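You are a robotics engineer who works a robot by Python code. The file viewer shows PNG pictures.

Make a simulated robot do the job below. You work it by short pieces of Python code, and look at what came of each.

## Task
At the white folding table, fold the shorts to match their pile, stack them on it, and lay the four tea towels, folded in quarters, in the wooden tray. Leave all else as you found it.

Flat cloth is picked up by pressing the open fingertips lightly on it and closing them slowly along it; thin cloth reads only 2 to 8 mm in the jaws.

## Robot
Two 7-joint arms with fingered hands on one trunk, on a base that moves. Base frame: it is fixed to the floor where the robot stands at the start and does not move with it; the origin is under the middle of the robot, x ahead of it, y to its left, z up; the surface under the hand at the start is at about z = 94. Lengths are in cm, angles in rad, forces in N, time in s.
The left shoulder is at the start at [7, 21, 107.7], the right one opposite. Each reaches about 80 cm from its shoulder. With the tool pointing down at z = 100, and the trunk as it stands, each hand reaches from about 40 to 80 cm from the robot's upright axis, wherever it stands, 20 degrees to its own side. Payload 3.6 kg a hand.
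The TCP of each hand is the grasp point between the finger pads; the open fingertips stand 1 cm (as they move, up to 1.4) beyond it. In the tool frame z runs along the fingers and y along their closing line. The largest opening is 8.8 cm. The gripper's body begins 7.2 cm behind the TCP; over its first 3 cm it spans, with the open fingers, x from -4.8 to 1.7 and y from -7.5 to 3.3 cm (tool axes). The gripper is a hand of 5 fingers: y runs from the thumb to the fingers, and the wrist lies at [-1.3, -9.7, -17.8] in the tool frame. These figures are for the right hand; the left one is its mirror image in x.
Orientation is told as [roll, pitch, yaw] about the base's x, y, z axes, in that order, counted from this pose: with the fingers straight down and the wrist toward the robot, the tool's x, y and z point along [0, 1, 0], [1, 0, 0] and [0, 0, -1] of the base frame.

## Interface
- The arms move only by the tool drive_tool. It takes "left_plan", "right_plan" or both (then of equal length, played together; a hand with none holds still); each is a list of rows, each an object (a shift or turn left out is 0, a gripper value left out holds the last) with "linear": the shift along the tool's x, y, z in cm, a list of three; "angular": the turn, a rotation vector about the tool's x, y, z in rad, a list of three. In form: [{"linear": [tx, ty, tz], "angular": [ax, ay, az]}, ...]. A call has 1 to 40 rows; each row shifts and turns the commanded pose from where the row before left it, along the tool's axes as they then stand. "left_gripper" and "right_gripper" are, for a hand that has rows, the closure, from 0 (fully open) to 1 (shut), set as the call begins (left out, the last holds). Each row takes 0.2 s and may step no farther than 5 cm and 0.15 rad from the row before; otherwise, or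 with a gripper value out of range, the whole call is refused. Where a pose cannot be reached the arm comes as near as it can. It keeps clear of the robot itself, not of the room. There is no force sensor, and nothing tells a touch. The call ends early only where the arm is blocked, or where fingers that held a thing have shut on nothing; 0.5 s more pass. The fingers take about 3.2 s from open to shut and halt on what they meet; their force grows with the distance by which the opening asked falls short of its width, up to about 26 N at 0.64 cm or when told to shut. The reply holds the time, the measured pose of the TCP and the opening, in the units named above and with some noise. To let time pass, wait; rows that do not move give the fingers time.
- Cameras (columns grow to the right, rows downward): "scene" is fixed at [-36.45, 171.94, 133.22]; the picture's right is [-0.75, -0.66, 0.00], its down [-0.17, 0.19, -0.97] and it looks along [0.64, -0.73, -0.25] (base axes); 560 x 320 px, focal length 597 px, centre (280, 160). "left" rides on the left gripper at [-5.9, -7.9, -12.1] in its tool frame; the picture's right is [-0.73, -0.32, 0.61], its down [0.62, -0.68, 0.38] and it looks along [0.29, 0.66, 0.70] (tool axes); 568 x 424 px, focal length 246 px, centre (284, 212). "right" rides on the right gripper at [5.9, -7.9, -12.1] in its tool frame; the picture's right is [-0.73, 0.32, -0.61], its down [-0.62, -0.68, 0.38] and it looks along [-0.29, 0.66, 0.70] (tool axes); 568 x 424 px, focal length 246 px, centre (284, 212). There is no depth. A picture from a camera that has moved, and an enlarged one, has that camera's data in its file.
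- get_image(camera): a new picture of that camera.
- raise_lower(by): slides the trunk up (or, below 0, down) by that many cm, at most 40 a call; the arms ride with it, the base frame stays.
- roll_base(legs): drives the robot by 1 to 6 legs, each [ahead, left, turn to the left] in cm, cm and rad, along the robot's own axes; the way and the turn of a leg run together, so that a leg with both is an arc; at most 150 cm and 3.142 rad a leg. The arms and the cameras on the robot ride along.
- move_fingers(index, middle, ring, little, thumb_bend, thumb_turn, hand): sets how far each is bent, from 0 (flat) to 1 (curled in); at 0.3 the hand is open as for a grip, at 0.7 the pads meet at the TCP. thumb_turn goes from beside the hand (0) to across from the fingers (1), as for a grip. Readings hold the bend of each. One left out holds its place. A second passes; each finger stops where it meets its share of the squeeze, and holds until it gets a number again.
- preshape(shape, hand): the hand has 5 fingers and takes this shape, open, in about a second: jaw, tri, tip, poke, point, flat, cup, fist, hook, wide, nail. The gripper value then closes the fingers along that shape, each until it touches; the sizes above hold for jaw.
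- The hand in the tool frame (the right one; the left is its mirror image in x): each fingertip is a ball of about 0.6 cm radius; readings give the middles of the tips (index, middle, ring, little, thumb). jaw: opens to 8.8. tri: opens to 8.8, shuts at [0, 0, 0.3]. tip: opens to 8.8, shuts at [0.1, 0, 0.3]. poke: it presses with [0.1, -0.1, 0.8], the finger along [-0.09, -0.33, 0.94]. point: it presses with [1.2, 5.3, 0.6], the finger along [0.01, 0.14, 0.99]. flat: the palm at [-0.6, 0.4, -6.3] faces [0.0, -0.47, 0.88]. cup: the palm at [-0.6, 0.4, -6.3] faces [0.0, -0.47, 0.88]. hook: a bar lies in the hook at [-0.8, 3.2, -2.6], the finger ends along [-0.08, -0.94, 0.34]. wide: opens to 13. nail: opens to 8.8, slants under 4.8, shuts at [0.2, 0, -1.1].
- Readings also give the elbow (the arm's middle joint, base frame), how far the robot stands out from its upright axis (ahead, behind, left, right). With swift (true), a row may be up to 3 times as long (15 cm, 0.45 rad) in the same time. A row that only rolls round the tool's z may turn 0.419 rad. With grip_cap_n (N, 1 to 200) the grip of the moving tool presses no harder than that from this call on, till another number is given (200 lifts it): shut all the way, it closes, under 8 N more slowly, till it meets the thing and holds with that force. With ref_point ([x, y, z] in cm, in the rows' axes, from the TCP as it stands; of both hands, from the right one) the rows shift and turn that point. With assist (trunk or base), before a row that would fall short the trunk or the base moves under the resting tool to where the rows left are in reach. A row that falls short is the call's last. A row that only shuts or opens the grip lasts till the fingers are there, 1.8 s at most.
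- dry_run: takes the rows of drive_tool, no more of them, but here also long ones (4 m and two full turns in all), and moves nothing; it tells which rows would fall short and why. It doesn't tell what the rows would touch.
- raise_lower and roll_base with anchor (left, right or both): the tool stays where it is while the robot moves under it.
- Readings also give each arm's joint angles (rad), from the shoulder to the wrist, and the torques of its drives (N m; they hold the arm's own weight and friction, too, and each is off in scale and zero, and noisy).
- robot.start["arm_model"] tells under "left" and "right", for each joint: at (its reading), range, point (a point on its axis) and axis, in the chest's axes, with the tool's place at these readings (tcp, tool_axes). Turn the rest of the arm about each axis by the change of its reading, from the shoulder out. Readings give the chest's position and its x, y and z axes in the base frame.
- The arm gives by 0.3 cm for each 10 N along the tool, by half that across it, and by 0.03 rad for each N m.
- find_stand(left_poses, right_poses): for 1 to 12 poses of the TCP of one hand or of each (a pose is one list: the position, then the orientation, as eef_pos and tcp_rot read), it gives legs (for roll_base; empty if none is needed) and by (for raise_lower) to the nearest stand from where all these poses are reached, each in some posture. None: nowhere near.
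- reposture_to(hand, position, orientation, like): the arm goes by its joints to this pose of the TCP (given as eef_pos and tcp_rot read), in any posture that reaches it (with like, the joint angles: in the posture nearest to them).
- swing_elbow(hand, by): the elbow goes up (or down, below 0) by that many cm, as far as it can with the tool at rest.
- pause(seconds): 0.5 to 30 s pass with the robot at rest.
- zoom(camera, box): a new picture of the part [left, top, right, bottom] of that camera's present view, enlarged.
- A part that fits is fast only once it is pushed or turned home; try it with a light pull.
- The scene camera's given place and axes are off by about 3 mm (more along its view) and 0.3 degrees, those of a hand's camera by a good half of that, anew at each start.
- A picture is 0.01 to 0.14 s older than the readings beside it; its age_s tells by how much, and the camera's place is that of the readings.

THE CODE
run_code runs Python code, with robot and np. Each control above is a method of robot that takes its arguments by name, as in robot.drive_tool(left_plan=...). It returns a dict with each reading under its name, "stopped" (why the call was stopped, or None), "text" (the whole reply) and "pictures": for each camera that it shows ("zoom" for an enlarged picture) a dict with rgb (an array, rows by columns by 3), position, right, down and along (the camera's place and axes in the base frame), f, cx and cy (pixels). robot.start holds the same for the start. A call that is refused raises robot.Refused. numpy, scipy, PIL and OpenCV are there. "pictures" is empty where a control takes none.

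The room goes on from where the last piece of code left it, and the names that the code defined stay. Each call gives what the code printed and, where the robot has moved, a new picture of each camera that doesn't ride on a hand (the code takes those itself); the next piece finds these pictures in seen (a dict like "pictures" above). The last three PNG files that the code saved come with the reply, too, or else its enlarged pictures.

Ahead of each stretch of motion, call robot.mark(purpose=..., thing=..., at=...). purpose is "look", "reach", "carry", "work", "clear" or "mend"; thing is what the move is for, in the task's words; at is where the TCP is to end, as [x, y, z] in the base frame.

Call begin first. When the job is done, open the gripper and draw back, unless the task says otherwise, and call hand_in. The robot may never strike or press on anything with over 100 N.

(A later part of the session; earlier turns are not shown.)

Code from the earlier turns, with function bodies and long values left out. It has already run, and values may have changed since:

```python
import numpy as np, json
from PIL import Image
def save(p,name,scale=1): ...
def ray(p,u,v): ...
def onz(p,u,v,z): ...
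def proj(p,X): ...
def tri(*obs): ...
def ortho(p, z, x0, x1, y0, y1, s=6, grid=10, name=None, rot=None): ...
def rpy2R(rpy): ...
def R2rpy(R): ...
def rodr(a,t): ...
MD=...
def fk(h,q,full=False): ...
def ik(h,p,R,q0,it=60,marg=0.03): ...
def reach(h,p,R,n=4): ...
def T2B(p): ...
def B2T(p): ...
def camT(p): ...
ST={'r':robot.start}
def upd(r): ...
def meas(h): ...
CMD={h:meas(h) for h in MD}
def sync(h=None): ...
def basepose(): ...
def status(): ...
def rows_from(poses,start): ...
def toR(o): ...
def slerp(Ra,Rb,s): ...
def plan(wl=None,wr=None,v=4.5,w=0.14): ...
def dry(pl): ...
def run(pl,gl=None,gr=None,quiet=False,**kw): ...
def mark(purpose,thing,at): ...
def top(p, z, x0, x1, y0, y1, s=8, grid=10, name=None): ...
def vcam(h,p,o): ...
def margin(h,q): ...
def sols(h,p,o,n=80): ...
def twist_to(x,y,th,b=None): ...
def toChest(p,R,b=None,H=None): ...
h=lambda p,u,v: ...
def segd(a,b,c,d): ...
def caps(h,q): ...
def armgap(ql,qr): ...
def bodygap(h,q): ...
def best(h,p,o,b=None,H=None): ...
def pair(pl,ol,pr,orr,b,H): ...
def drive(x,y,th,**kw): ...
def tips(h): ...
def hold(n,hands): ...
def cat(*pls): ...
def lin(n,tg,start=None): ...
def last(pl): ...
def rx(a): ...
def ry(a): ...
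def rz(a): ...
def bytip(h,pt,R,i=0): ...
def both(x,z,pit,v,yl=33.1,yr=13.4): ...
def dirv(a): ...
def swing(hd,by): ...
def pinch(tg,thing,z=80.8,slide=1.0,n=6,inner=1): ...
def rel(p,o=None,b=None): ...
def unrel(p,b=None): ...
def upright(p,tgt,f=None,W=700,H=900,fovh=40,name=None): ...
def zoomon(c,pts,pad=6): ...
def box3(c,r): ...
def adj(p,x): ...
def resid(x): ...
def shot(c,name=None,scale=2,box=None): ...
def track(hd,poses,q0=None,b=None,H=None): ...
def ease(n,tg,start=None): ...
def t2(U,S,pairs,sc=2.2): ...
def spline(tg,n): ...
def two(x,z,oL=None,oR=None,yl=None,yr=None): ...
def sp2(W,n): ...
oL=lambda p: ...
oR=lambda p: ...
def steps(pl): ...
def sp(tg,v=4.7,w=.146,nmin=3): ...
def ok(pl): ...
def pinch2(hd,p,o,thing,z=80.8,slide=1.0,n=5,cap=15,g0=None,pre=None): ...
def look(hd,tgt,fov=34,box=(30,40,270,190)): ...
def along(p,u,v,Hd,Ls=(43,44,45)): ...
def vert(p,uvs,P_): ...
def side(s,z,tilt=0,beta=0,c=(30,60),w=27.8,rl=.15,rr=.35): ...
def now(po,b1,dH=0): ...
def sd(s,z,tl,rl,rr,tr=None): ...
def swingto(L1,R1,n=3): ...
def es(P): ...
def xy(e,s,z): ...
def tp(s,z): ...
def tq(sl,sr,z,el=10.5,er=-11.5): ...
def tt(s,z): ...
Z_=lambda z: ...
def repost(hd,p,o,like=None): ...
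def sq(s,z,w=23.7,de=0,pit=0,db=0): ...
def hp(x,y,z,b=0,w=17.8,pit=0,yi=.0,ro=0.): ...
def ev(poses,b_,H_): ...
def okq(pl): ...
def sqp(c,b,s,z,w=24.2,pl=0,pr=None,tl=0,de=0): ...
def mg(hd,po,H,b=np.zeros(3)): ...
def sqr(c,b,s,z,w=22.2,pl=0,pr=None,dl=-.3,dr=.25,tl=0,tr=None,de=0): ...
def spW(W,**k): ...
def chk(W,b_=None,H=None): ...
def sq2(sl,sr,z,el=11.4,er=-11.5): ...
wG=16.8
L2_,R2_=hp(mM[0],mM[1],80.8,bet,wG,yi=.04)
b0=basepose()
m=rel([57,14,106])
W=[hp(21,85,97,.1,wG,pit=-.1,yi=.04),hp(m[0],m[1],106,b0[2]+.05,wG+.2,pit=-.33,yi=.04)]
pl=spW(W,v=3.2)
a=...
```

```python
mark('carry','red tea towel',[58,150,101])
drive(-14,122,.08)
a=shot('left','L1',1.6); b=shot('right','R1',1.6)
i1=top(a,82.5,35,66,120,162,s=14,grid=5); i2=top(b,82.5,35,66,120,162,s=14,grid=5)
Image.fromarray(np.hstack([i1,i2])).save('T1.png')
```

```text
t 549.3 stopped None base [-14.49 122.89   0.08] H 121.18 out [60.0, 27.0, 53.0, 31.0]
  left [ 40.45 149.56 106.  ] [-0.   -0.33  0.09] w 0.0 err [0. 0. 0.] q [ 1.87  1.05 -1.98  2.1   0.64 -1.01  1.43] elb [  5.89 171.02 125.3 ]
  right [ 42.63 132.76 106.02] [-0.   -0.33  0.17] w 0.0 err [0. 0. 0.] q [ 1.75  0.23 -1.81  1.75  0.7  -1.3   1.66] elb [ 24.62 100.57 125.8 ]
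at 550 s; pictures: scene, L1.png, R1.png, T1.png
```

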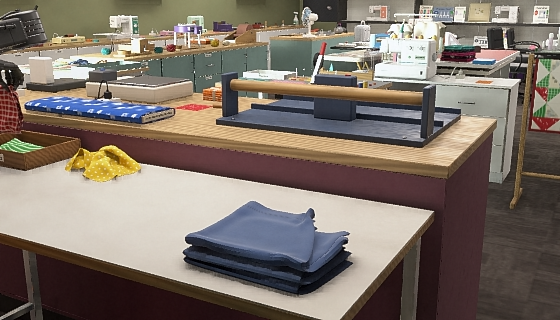

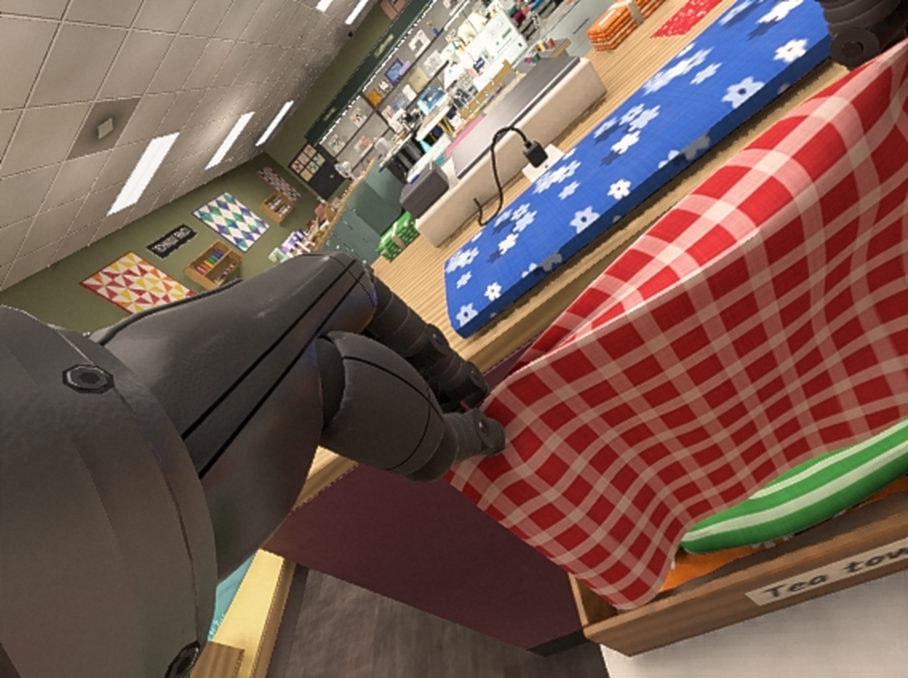

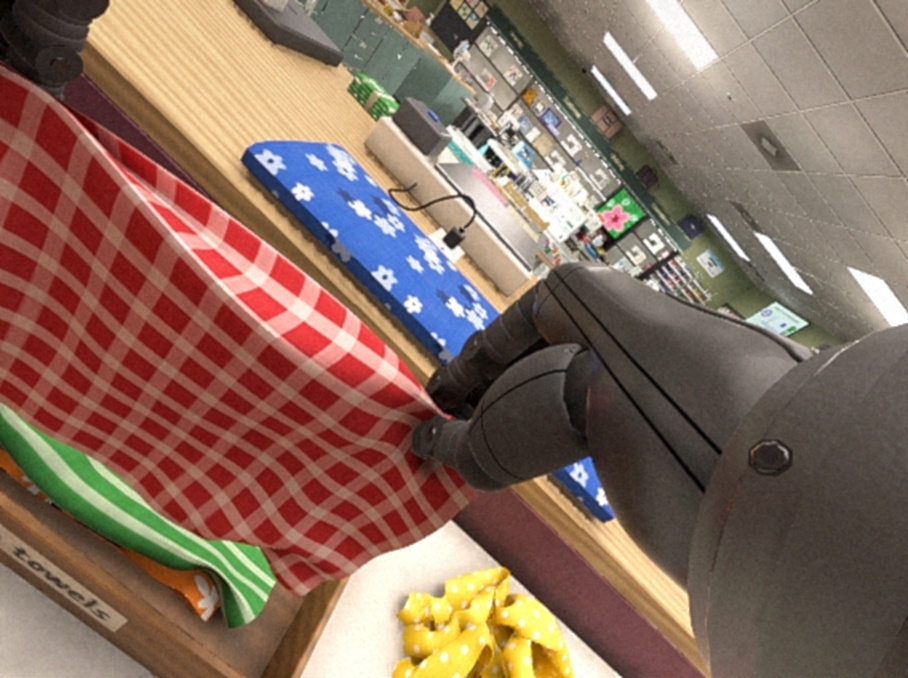

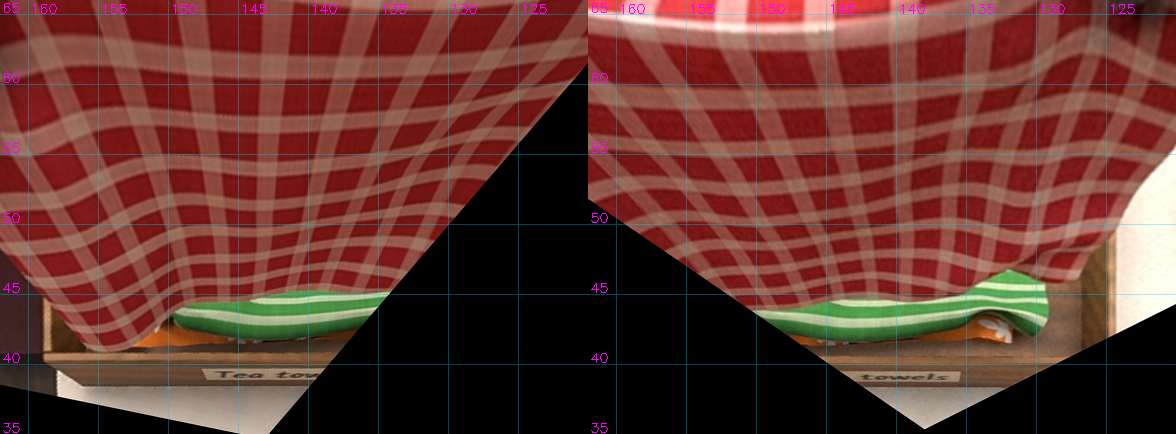

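```python
w=wG+.2; yT=142.0
W=[hp(52,141.8,104.8,.06,w,-.4,.04),hp(58.8,yT,101.8,0,w,-.45,.04)]
pl=spW(W,v=2.6)
if okq(pl):
    run(pl); robot.pause(seconds=.5)
    a=shot('left','L1',1.6); b=shot('right','R1',1.6); s=shot('scene','S1',1.6,[0,75,100,180])
```

```text
t 552.3 stopped None base [-14.48 122.9    0.08] H 121.15 out [78.0, 27.0, 45.0, 27.0]
  left [ 58.88 150.68 101.7 ] [ 0.   -0.45 -0.04] w 0.0 err [ 0.08  0.18 -0.1 ] q [ 1.64  0.64 -1.96  1.22  0.65 -0.43  1.26] elb [ 15.82 162.53 122.  ]
  right [ 58.88 133.76 101.73] [-0.   -0.45  0.04] w 0.0 err [ 0.08  0.26 -0.07] q [ 1.53 -0.04 -1.8   0.89  0.55 -0.94  1.47] elb [ 24.22 109.15 119.2 ]
at 553 s; pictures: scene, L1.png, R1.png, S1.png
```

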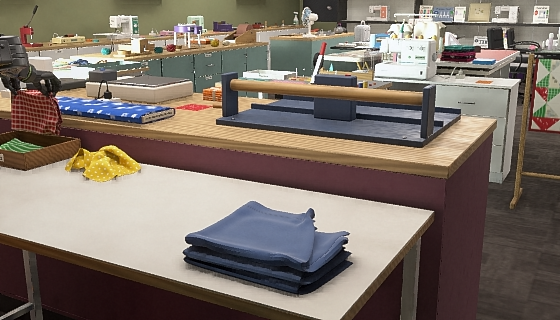

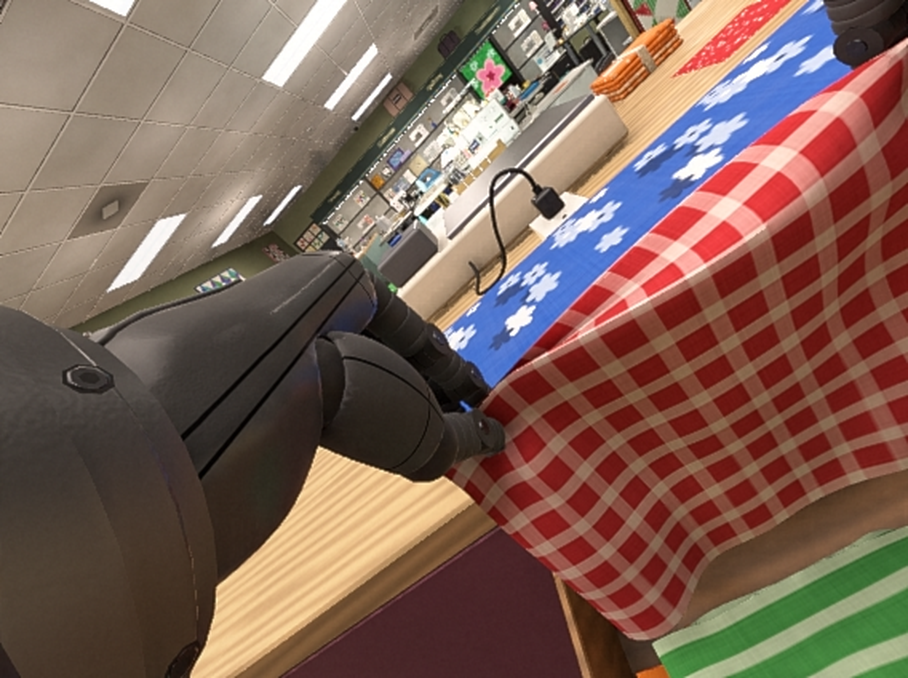

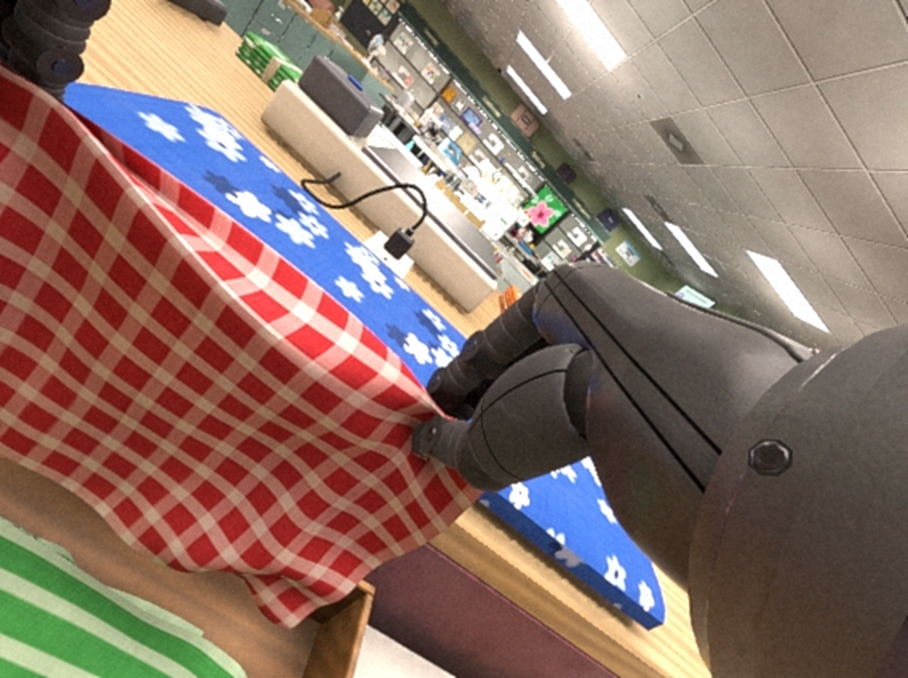

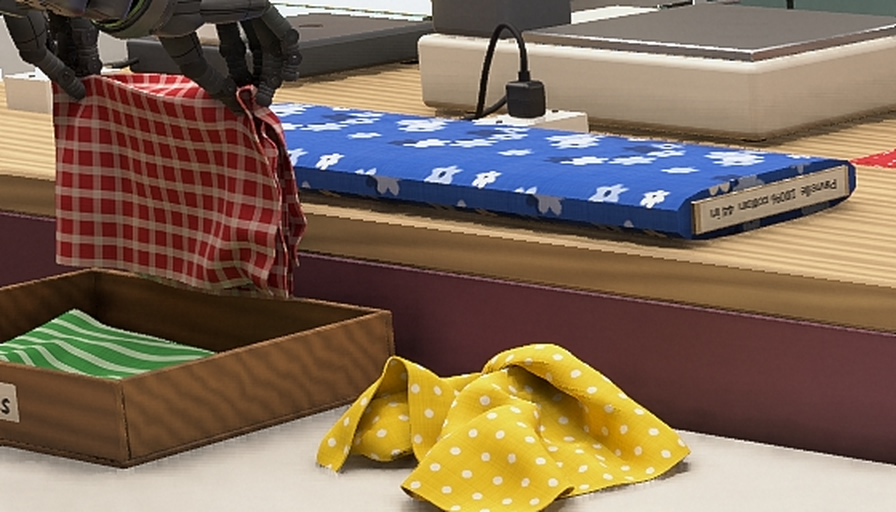

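```python
W=[hp(58.6,yT,99,0,w,-.43,.04),hp(56.3,yT,96.2,0,w,-.4,.04),hp(52.6,yT,92.8,0,w,-.34,.04)]
pl=spW(W,v=1.5)
mark('carry','red tea towel',[44.7,150.5,85.2])
if okq(pl): run(pl)
a=shot('left','L1',1.6); b=shot('right','R1',1.6); s=shot('scene','S1',1.6,[0,90,90,180])
```

```text
t 555.9 stopped None base [-14.48 122.9    0.08] H 121.16 out [72.0, 27.0, 47.0, 27.0]
  left [ 52.61 150.68  92.67] [-0.   -0.34 -0.04] w 0.0 err [ 0.01  0.18 -0.13] q [ 1.49  0.74 -1.93  1.41  0.46 -0.52  1.39] elb [ 13.68 164.94 118.3 ]
  right [ 52.67 133.75  92.72] [-0.   -0.34  0.04] w 0.0 err [ 0.07  0.25 -0.08] q [ 1.29  0.03 -1.63  1.09  0.34 -1.1   1.48] elb [ 23.5  106.75 112.5 ]
at 556 s; pictures: scene, L1.png, R1.png, S1.png
```

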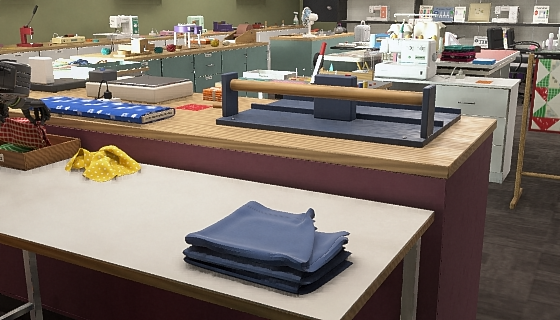

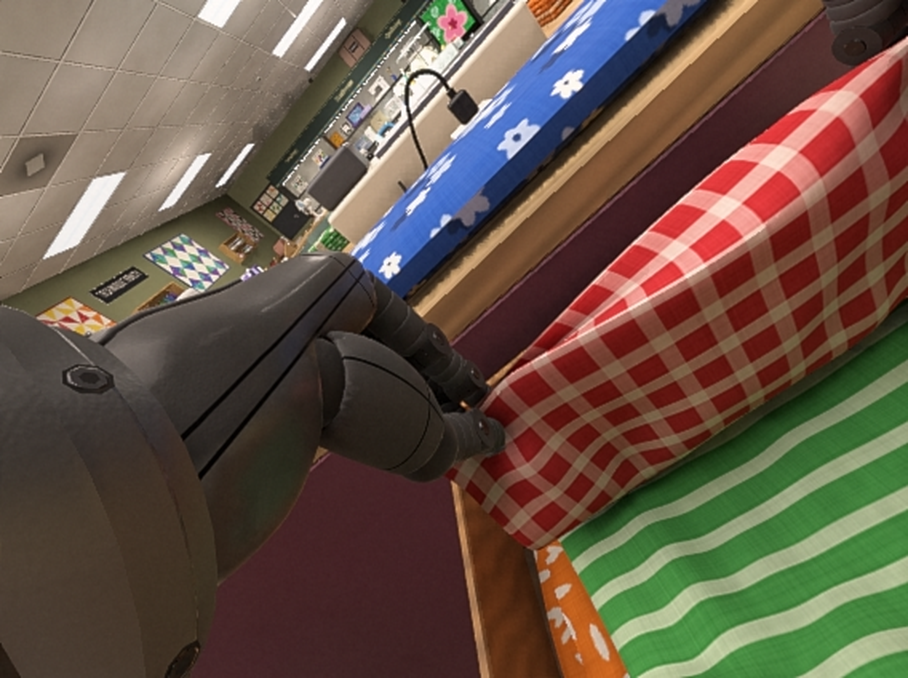

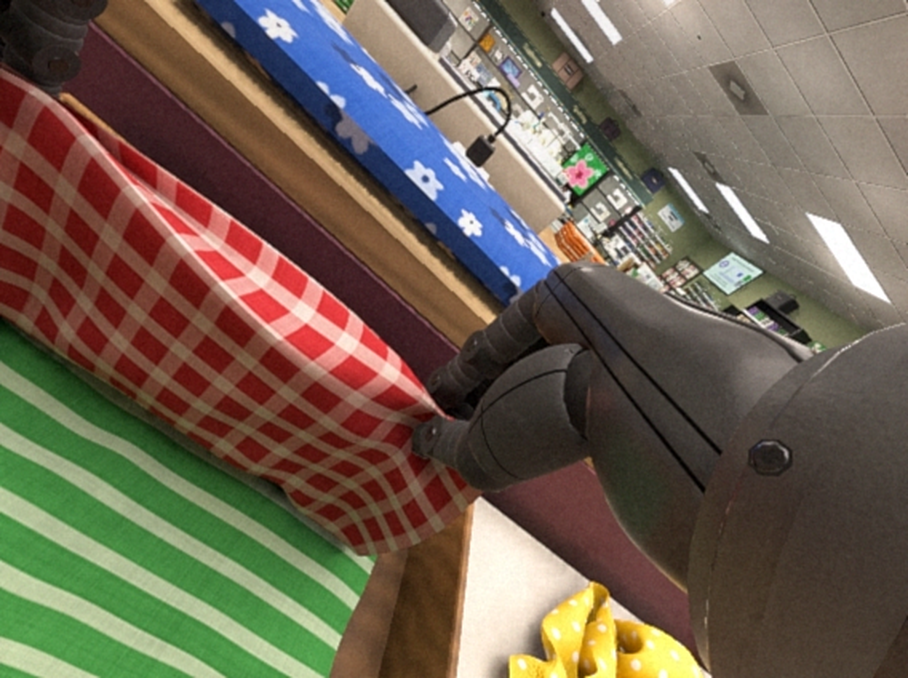

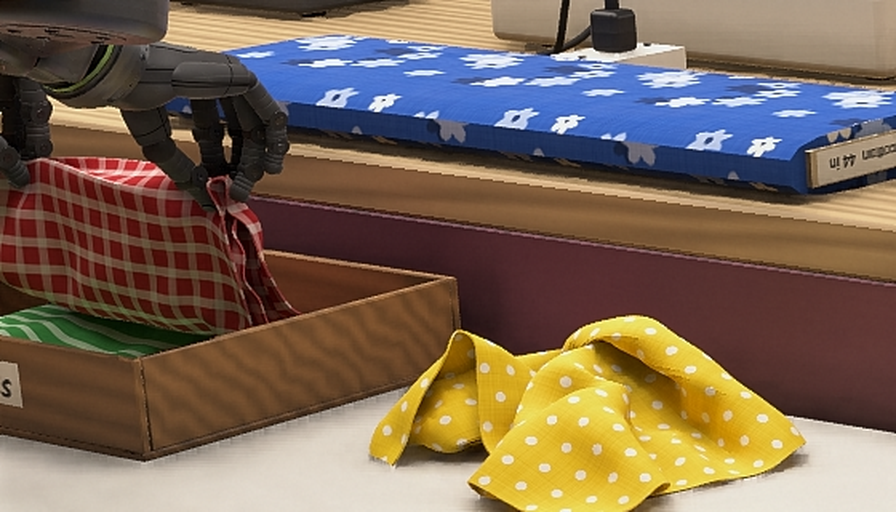

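```python
W=[hp(48.4,yT,88.7,0,w,-.27,.04),hp(44.6,yT,85.1,0,w,-.2,.04)]
pl=spW(W,v=1.6)
if okq(pl): run(pl)
a=shot('left','L1',1.6); b=shot('right','R1',1.6); s=shot('scene','S1',1.6,[0,100,90,180])
```

```text
t 558.3 stopped None base [-14.48 122.9    0.08] H 121.19 out [64.0, 27.0, 50.0, 27.0]
  left [ 44.67 150.65  84.98] [-0.   -0.2  -0.04] w 0.0 err [ 0.07  0.15 -0.12] q [ 1.37  0.84 -1.96  1.59  0.36 -0.59  1.47] elb [ 10.96 167.06 115.7 ]
  right [ 44.64 133.77  85.04] [-0.   -0.2   0.04] w 0.0 err [ 0.04  0.27 -0.06] q [ 1.16  0.08 -1.67  1.27  0.33 -1.21  1.58] elb [ 22.16 105.3  108.6 ]
at 558 s; pictures: scene, L1.png, R1.png, S1.png
```

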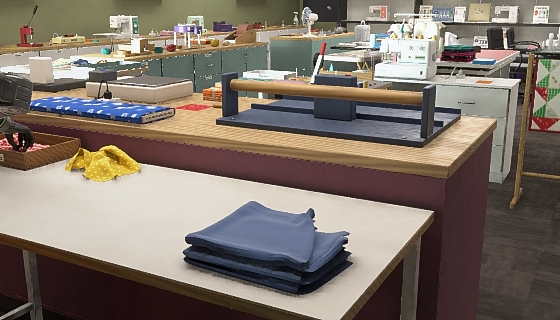

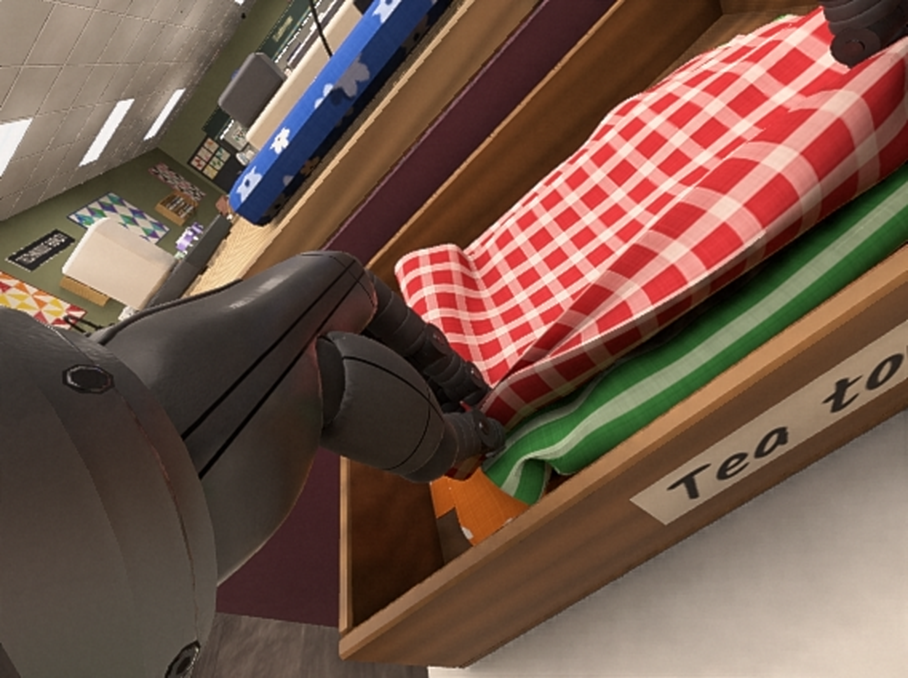

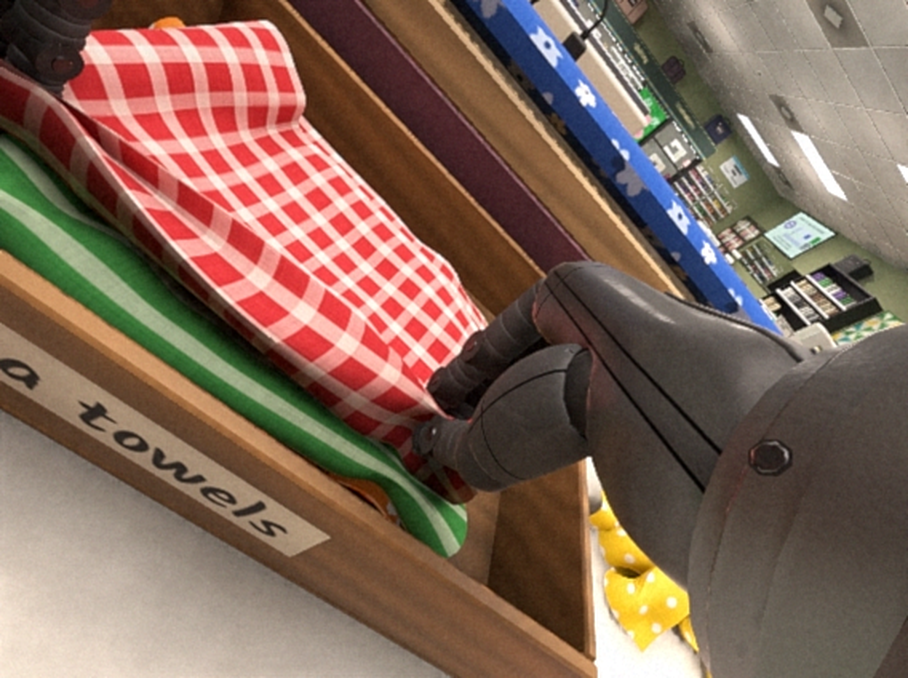

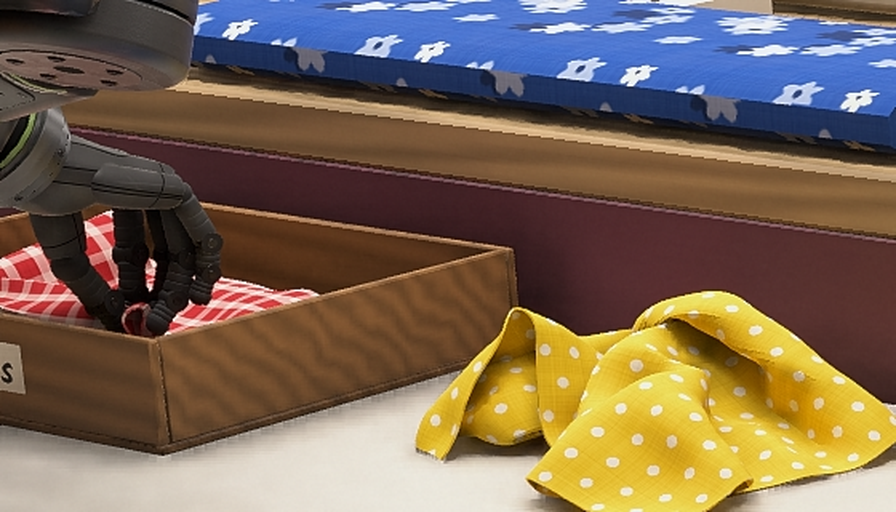

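```python
print(tri((a,440/1.6,245/1.6),(b,285/1.6,45/1.6)),tri((a,397/1.6,265/1.6),(b,272/1.6,22/1.6)),tri((a,467/1.6,251/1.6),(b,303/1.6,115/1.6)))
a2=shot('left','L1',1.6,[220,120,360,260]); b2=shot('right','R1',1.6,[40,0,220,130])
```

```text
(array([ 51.68, 147.64,  87.94]), [0.2, 0.2]) (array([ 57.29, 151.22,  86.33]), [0.06, 0.06]) (array([ 55.96, 147.39,  84.39]), [0.0, 0.0])
at 558 s; pictures: L1.png, R1.png
```

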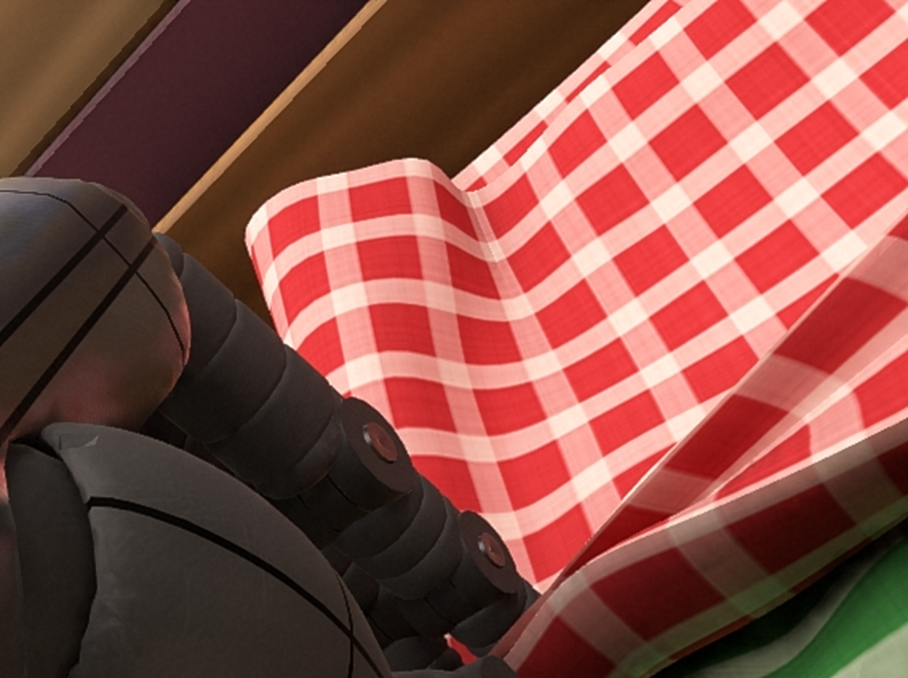

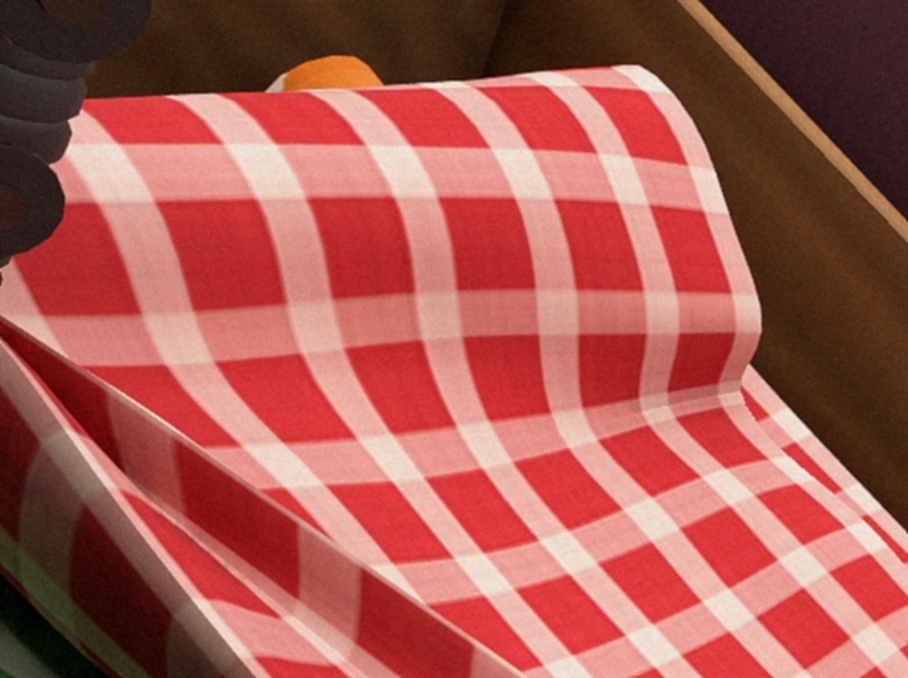

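```python
mark('clear','red tea towel',CMD['left'][0]+[-.5,0,4])
pl=cat(hold(4,['left','right']))
p2=lin(4,{h_:(CMD[h_][0]+[-.4,0,4.2],None) for h_ in MD},last(pl))
run(cat(pl,p2),gl=.7,gr=.7)
a=shot('left','L1',1.6); b=shot('right','R1',1.6); s=shot('scene','S1',1.6,[0,100,90,180])
```

```text
t 561.7 stopped None base [-14.48 122.9    0.08] H 121.27 out [65.0, 27.0, 51.0, 28.0]
  left [ 44.25 150.69  89.13] [-0.   -0.2  -0.04] w 2.83 err [ 0.05  0.19 -0.17] q [ 1.47  0.89 -1.96  1.69  0.47 -0.65  1.39] elb [ 10.2  168.25 118.  ]
  right [ 44.21 133.66  89.21] [-0.   -0.2   0.04] w 2.69 err [ 0.01  0.16 -0.09] q [ 1.23  0.11 -1.65  1.39  0.38 -1.3   1.56] elb [ 23.04 104.18 110.7 ]
at 562 s; pictures: scene, L1.png, R1.png, S1.png
```

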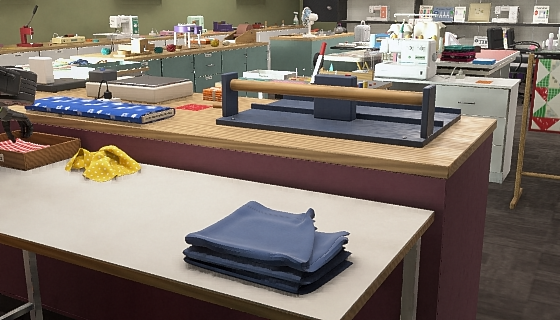

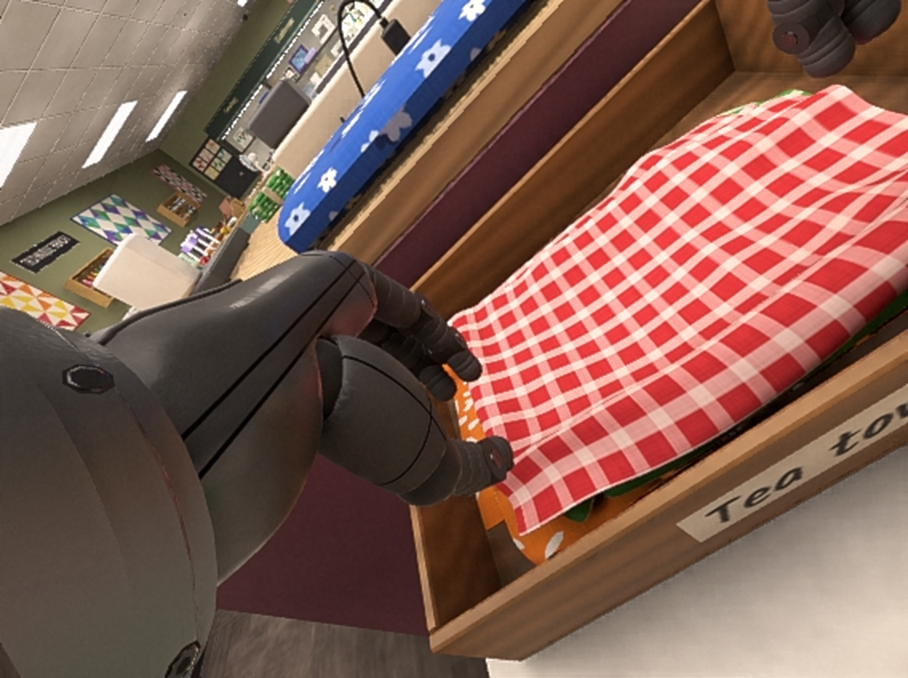

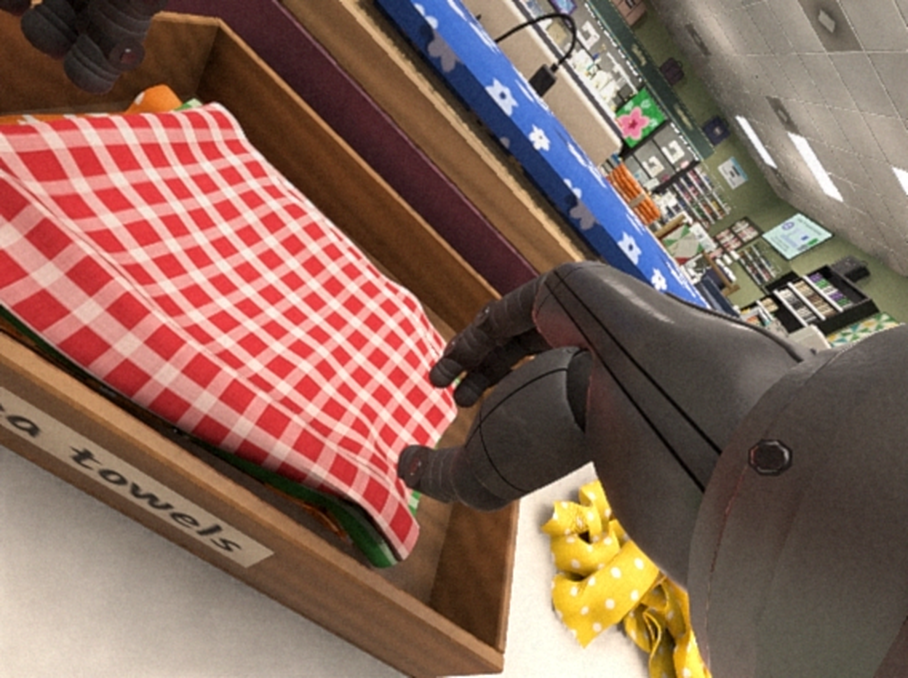

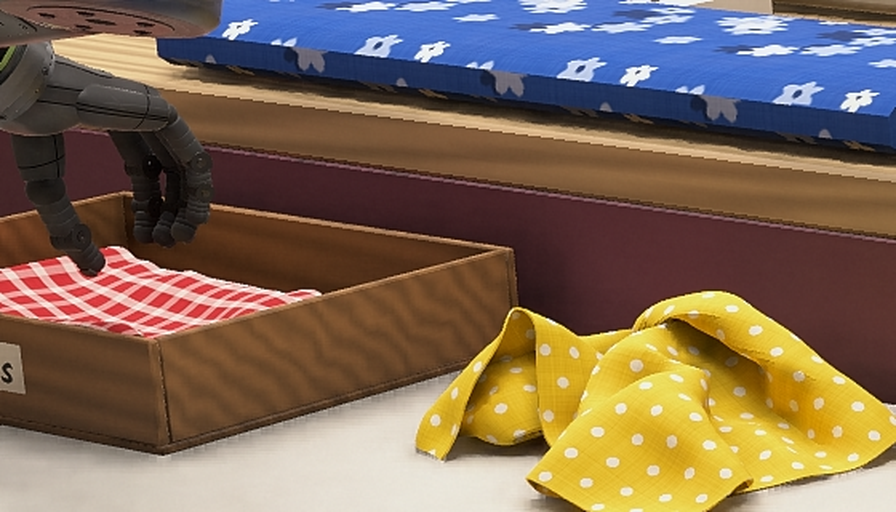

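```python
tg={'left':[([42.5,147,97],rpy2R([0,-.1,0])),([40,138,105],rpy2R([0,0.05,0]))],'right':[([42.5,128,97],rpy2R([0,-.1,0])),([40,112,105],rpy2R([0,0.05,0.0]))]}
mark('reach','yellow tea towel',[44,97,85])
pl=sp(tg,v=3.5)
if okq(pl): run(pl,gl=.5,gr=.5)
a=shot('left','L1',1.6); b=shot('right','R1',1.6)
i1=top(a,84,35,66,120,162,s=14,grid=5); i2=top(b,84,35,66,120,162,s=14,grid=5)
Image.fromarray(np.hstack([i1,i2])).save('T1.png')
```

```text
t 565.6 stopped None base [-14.48 122.9    0.08] H 121.17 out [61.0, 27.0, 45.0, 48.0]
  left [ 40.02 138.15 104.93] [ 0.    0.05 -0.  ] w 4.34 err [ 0.02  0.15 -0.07] q [ 1.87  0.67 -1.88  1.86  1.19 -1.14  1.24] elb [ 14.41 163.14 128.  ]
  right [ 39.95 112.14 104.88] [-0.    0.05 -0.  ] w 4.38 err [-0.05  0.14 -0.12] q [ 1.92  0.78 -1.93  1.98  1.16 -1.22  1.4 ] elb [ 18.45  84.82 128.4 ]
at 566 s; pictures: scene, L1.png, R1.png, T1.png
```

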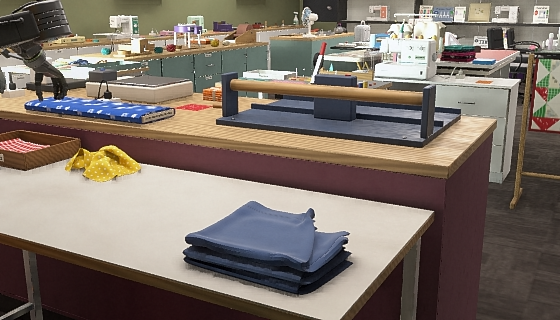

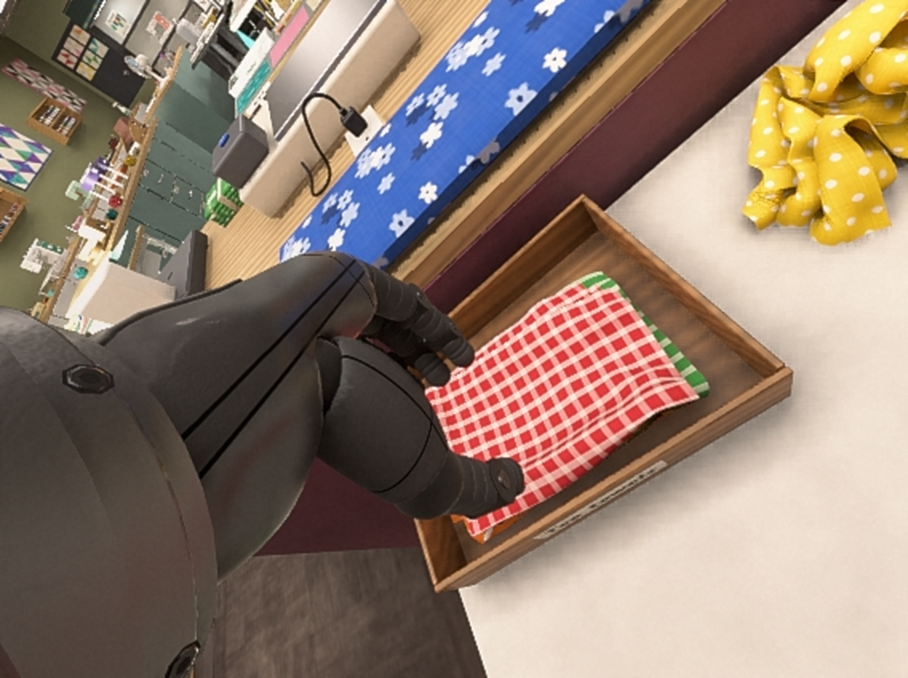

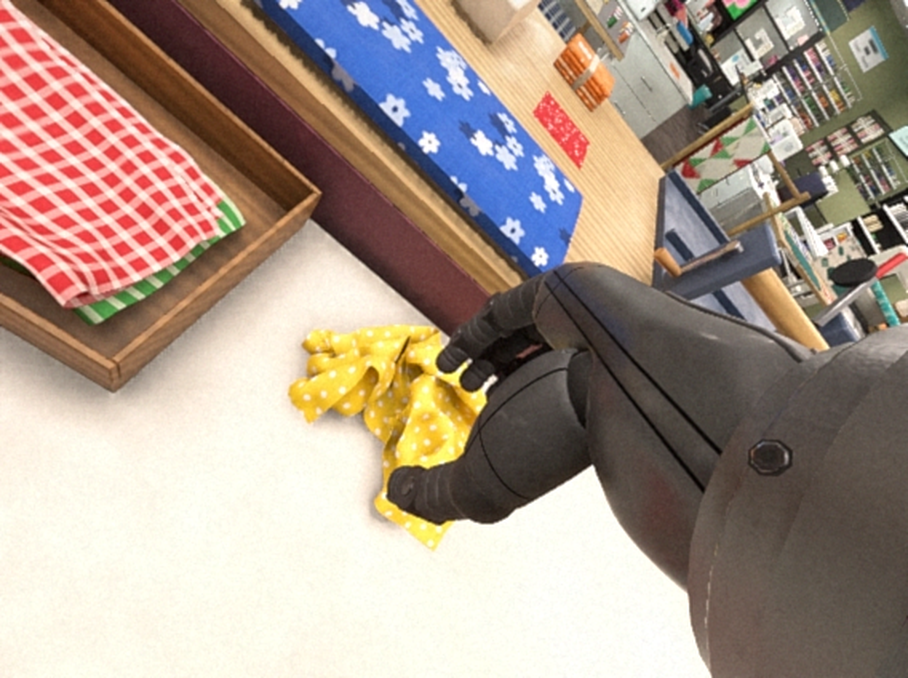

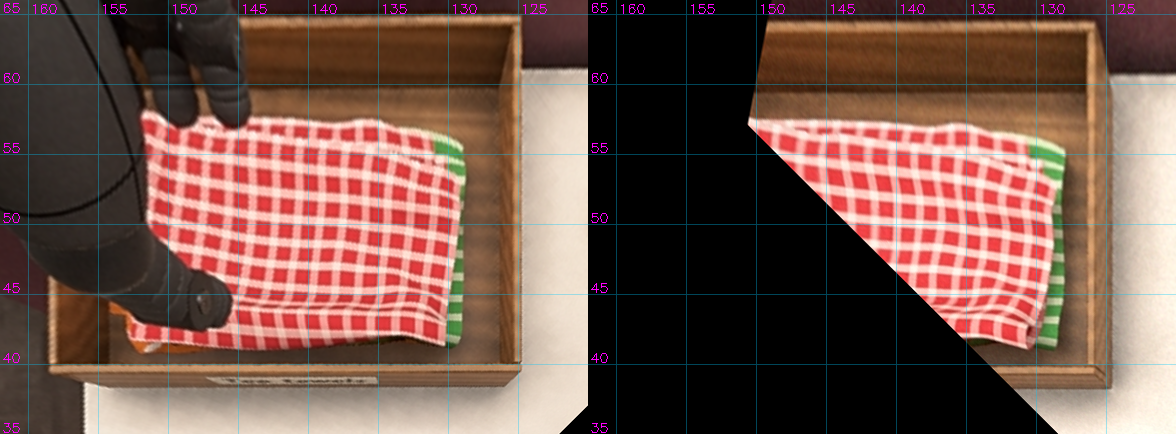

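```python
a2=shot('left','L1',1.6,[440,0,568,170]); b2=shot('right','R1',1.6,[165,190,320,355]); s2=shot('scene','S1',1.6,[58,135,148,190])
```

```text
at 566 s; pictures: L1.png, R1.png, S1.png
```

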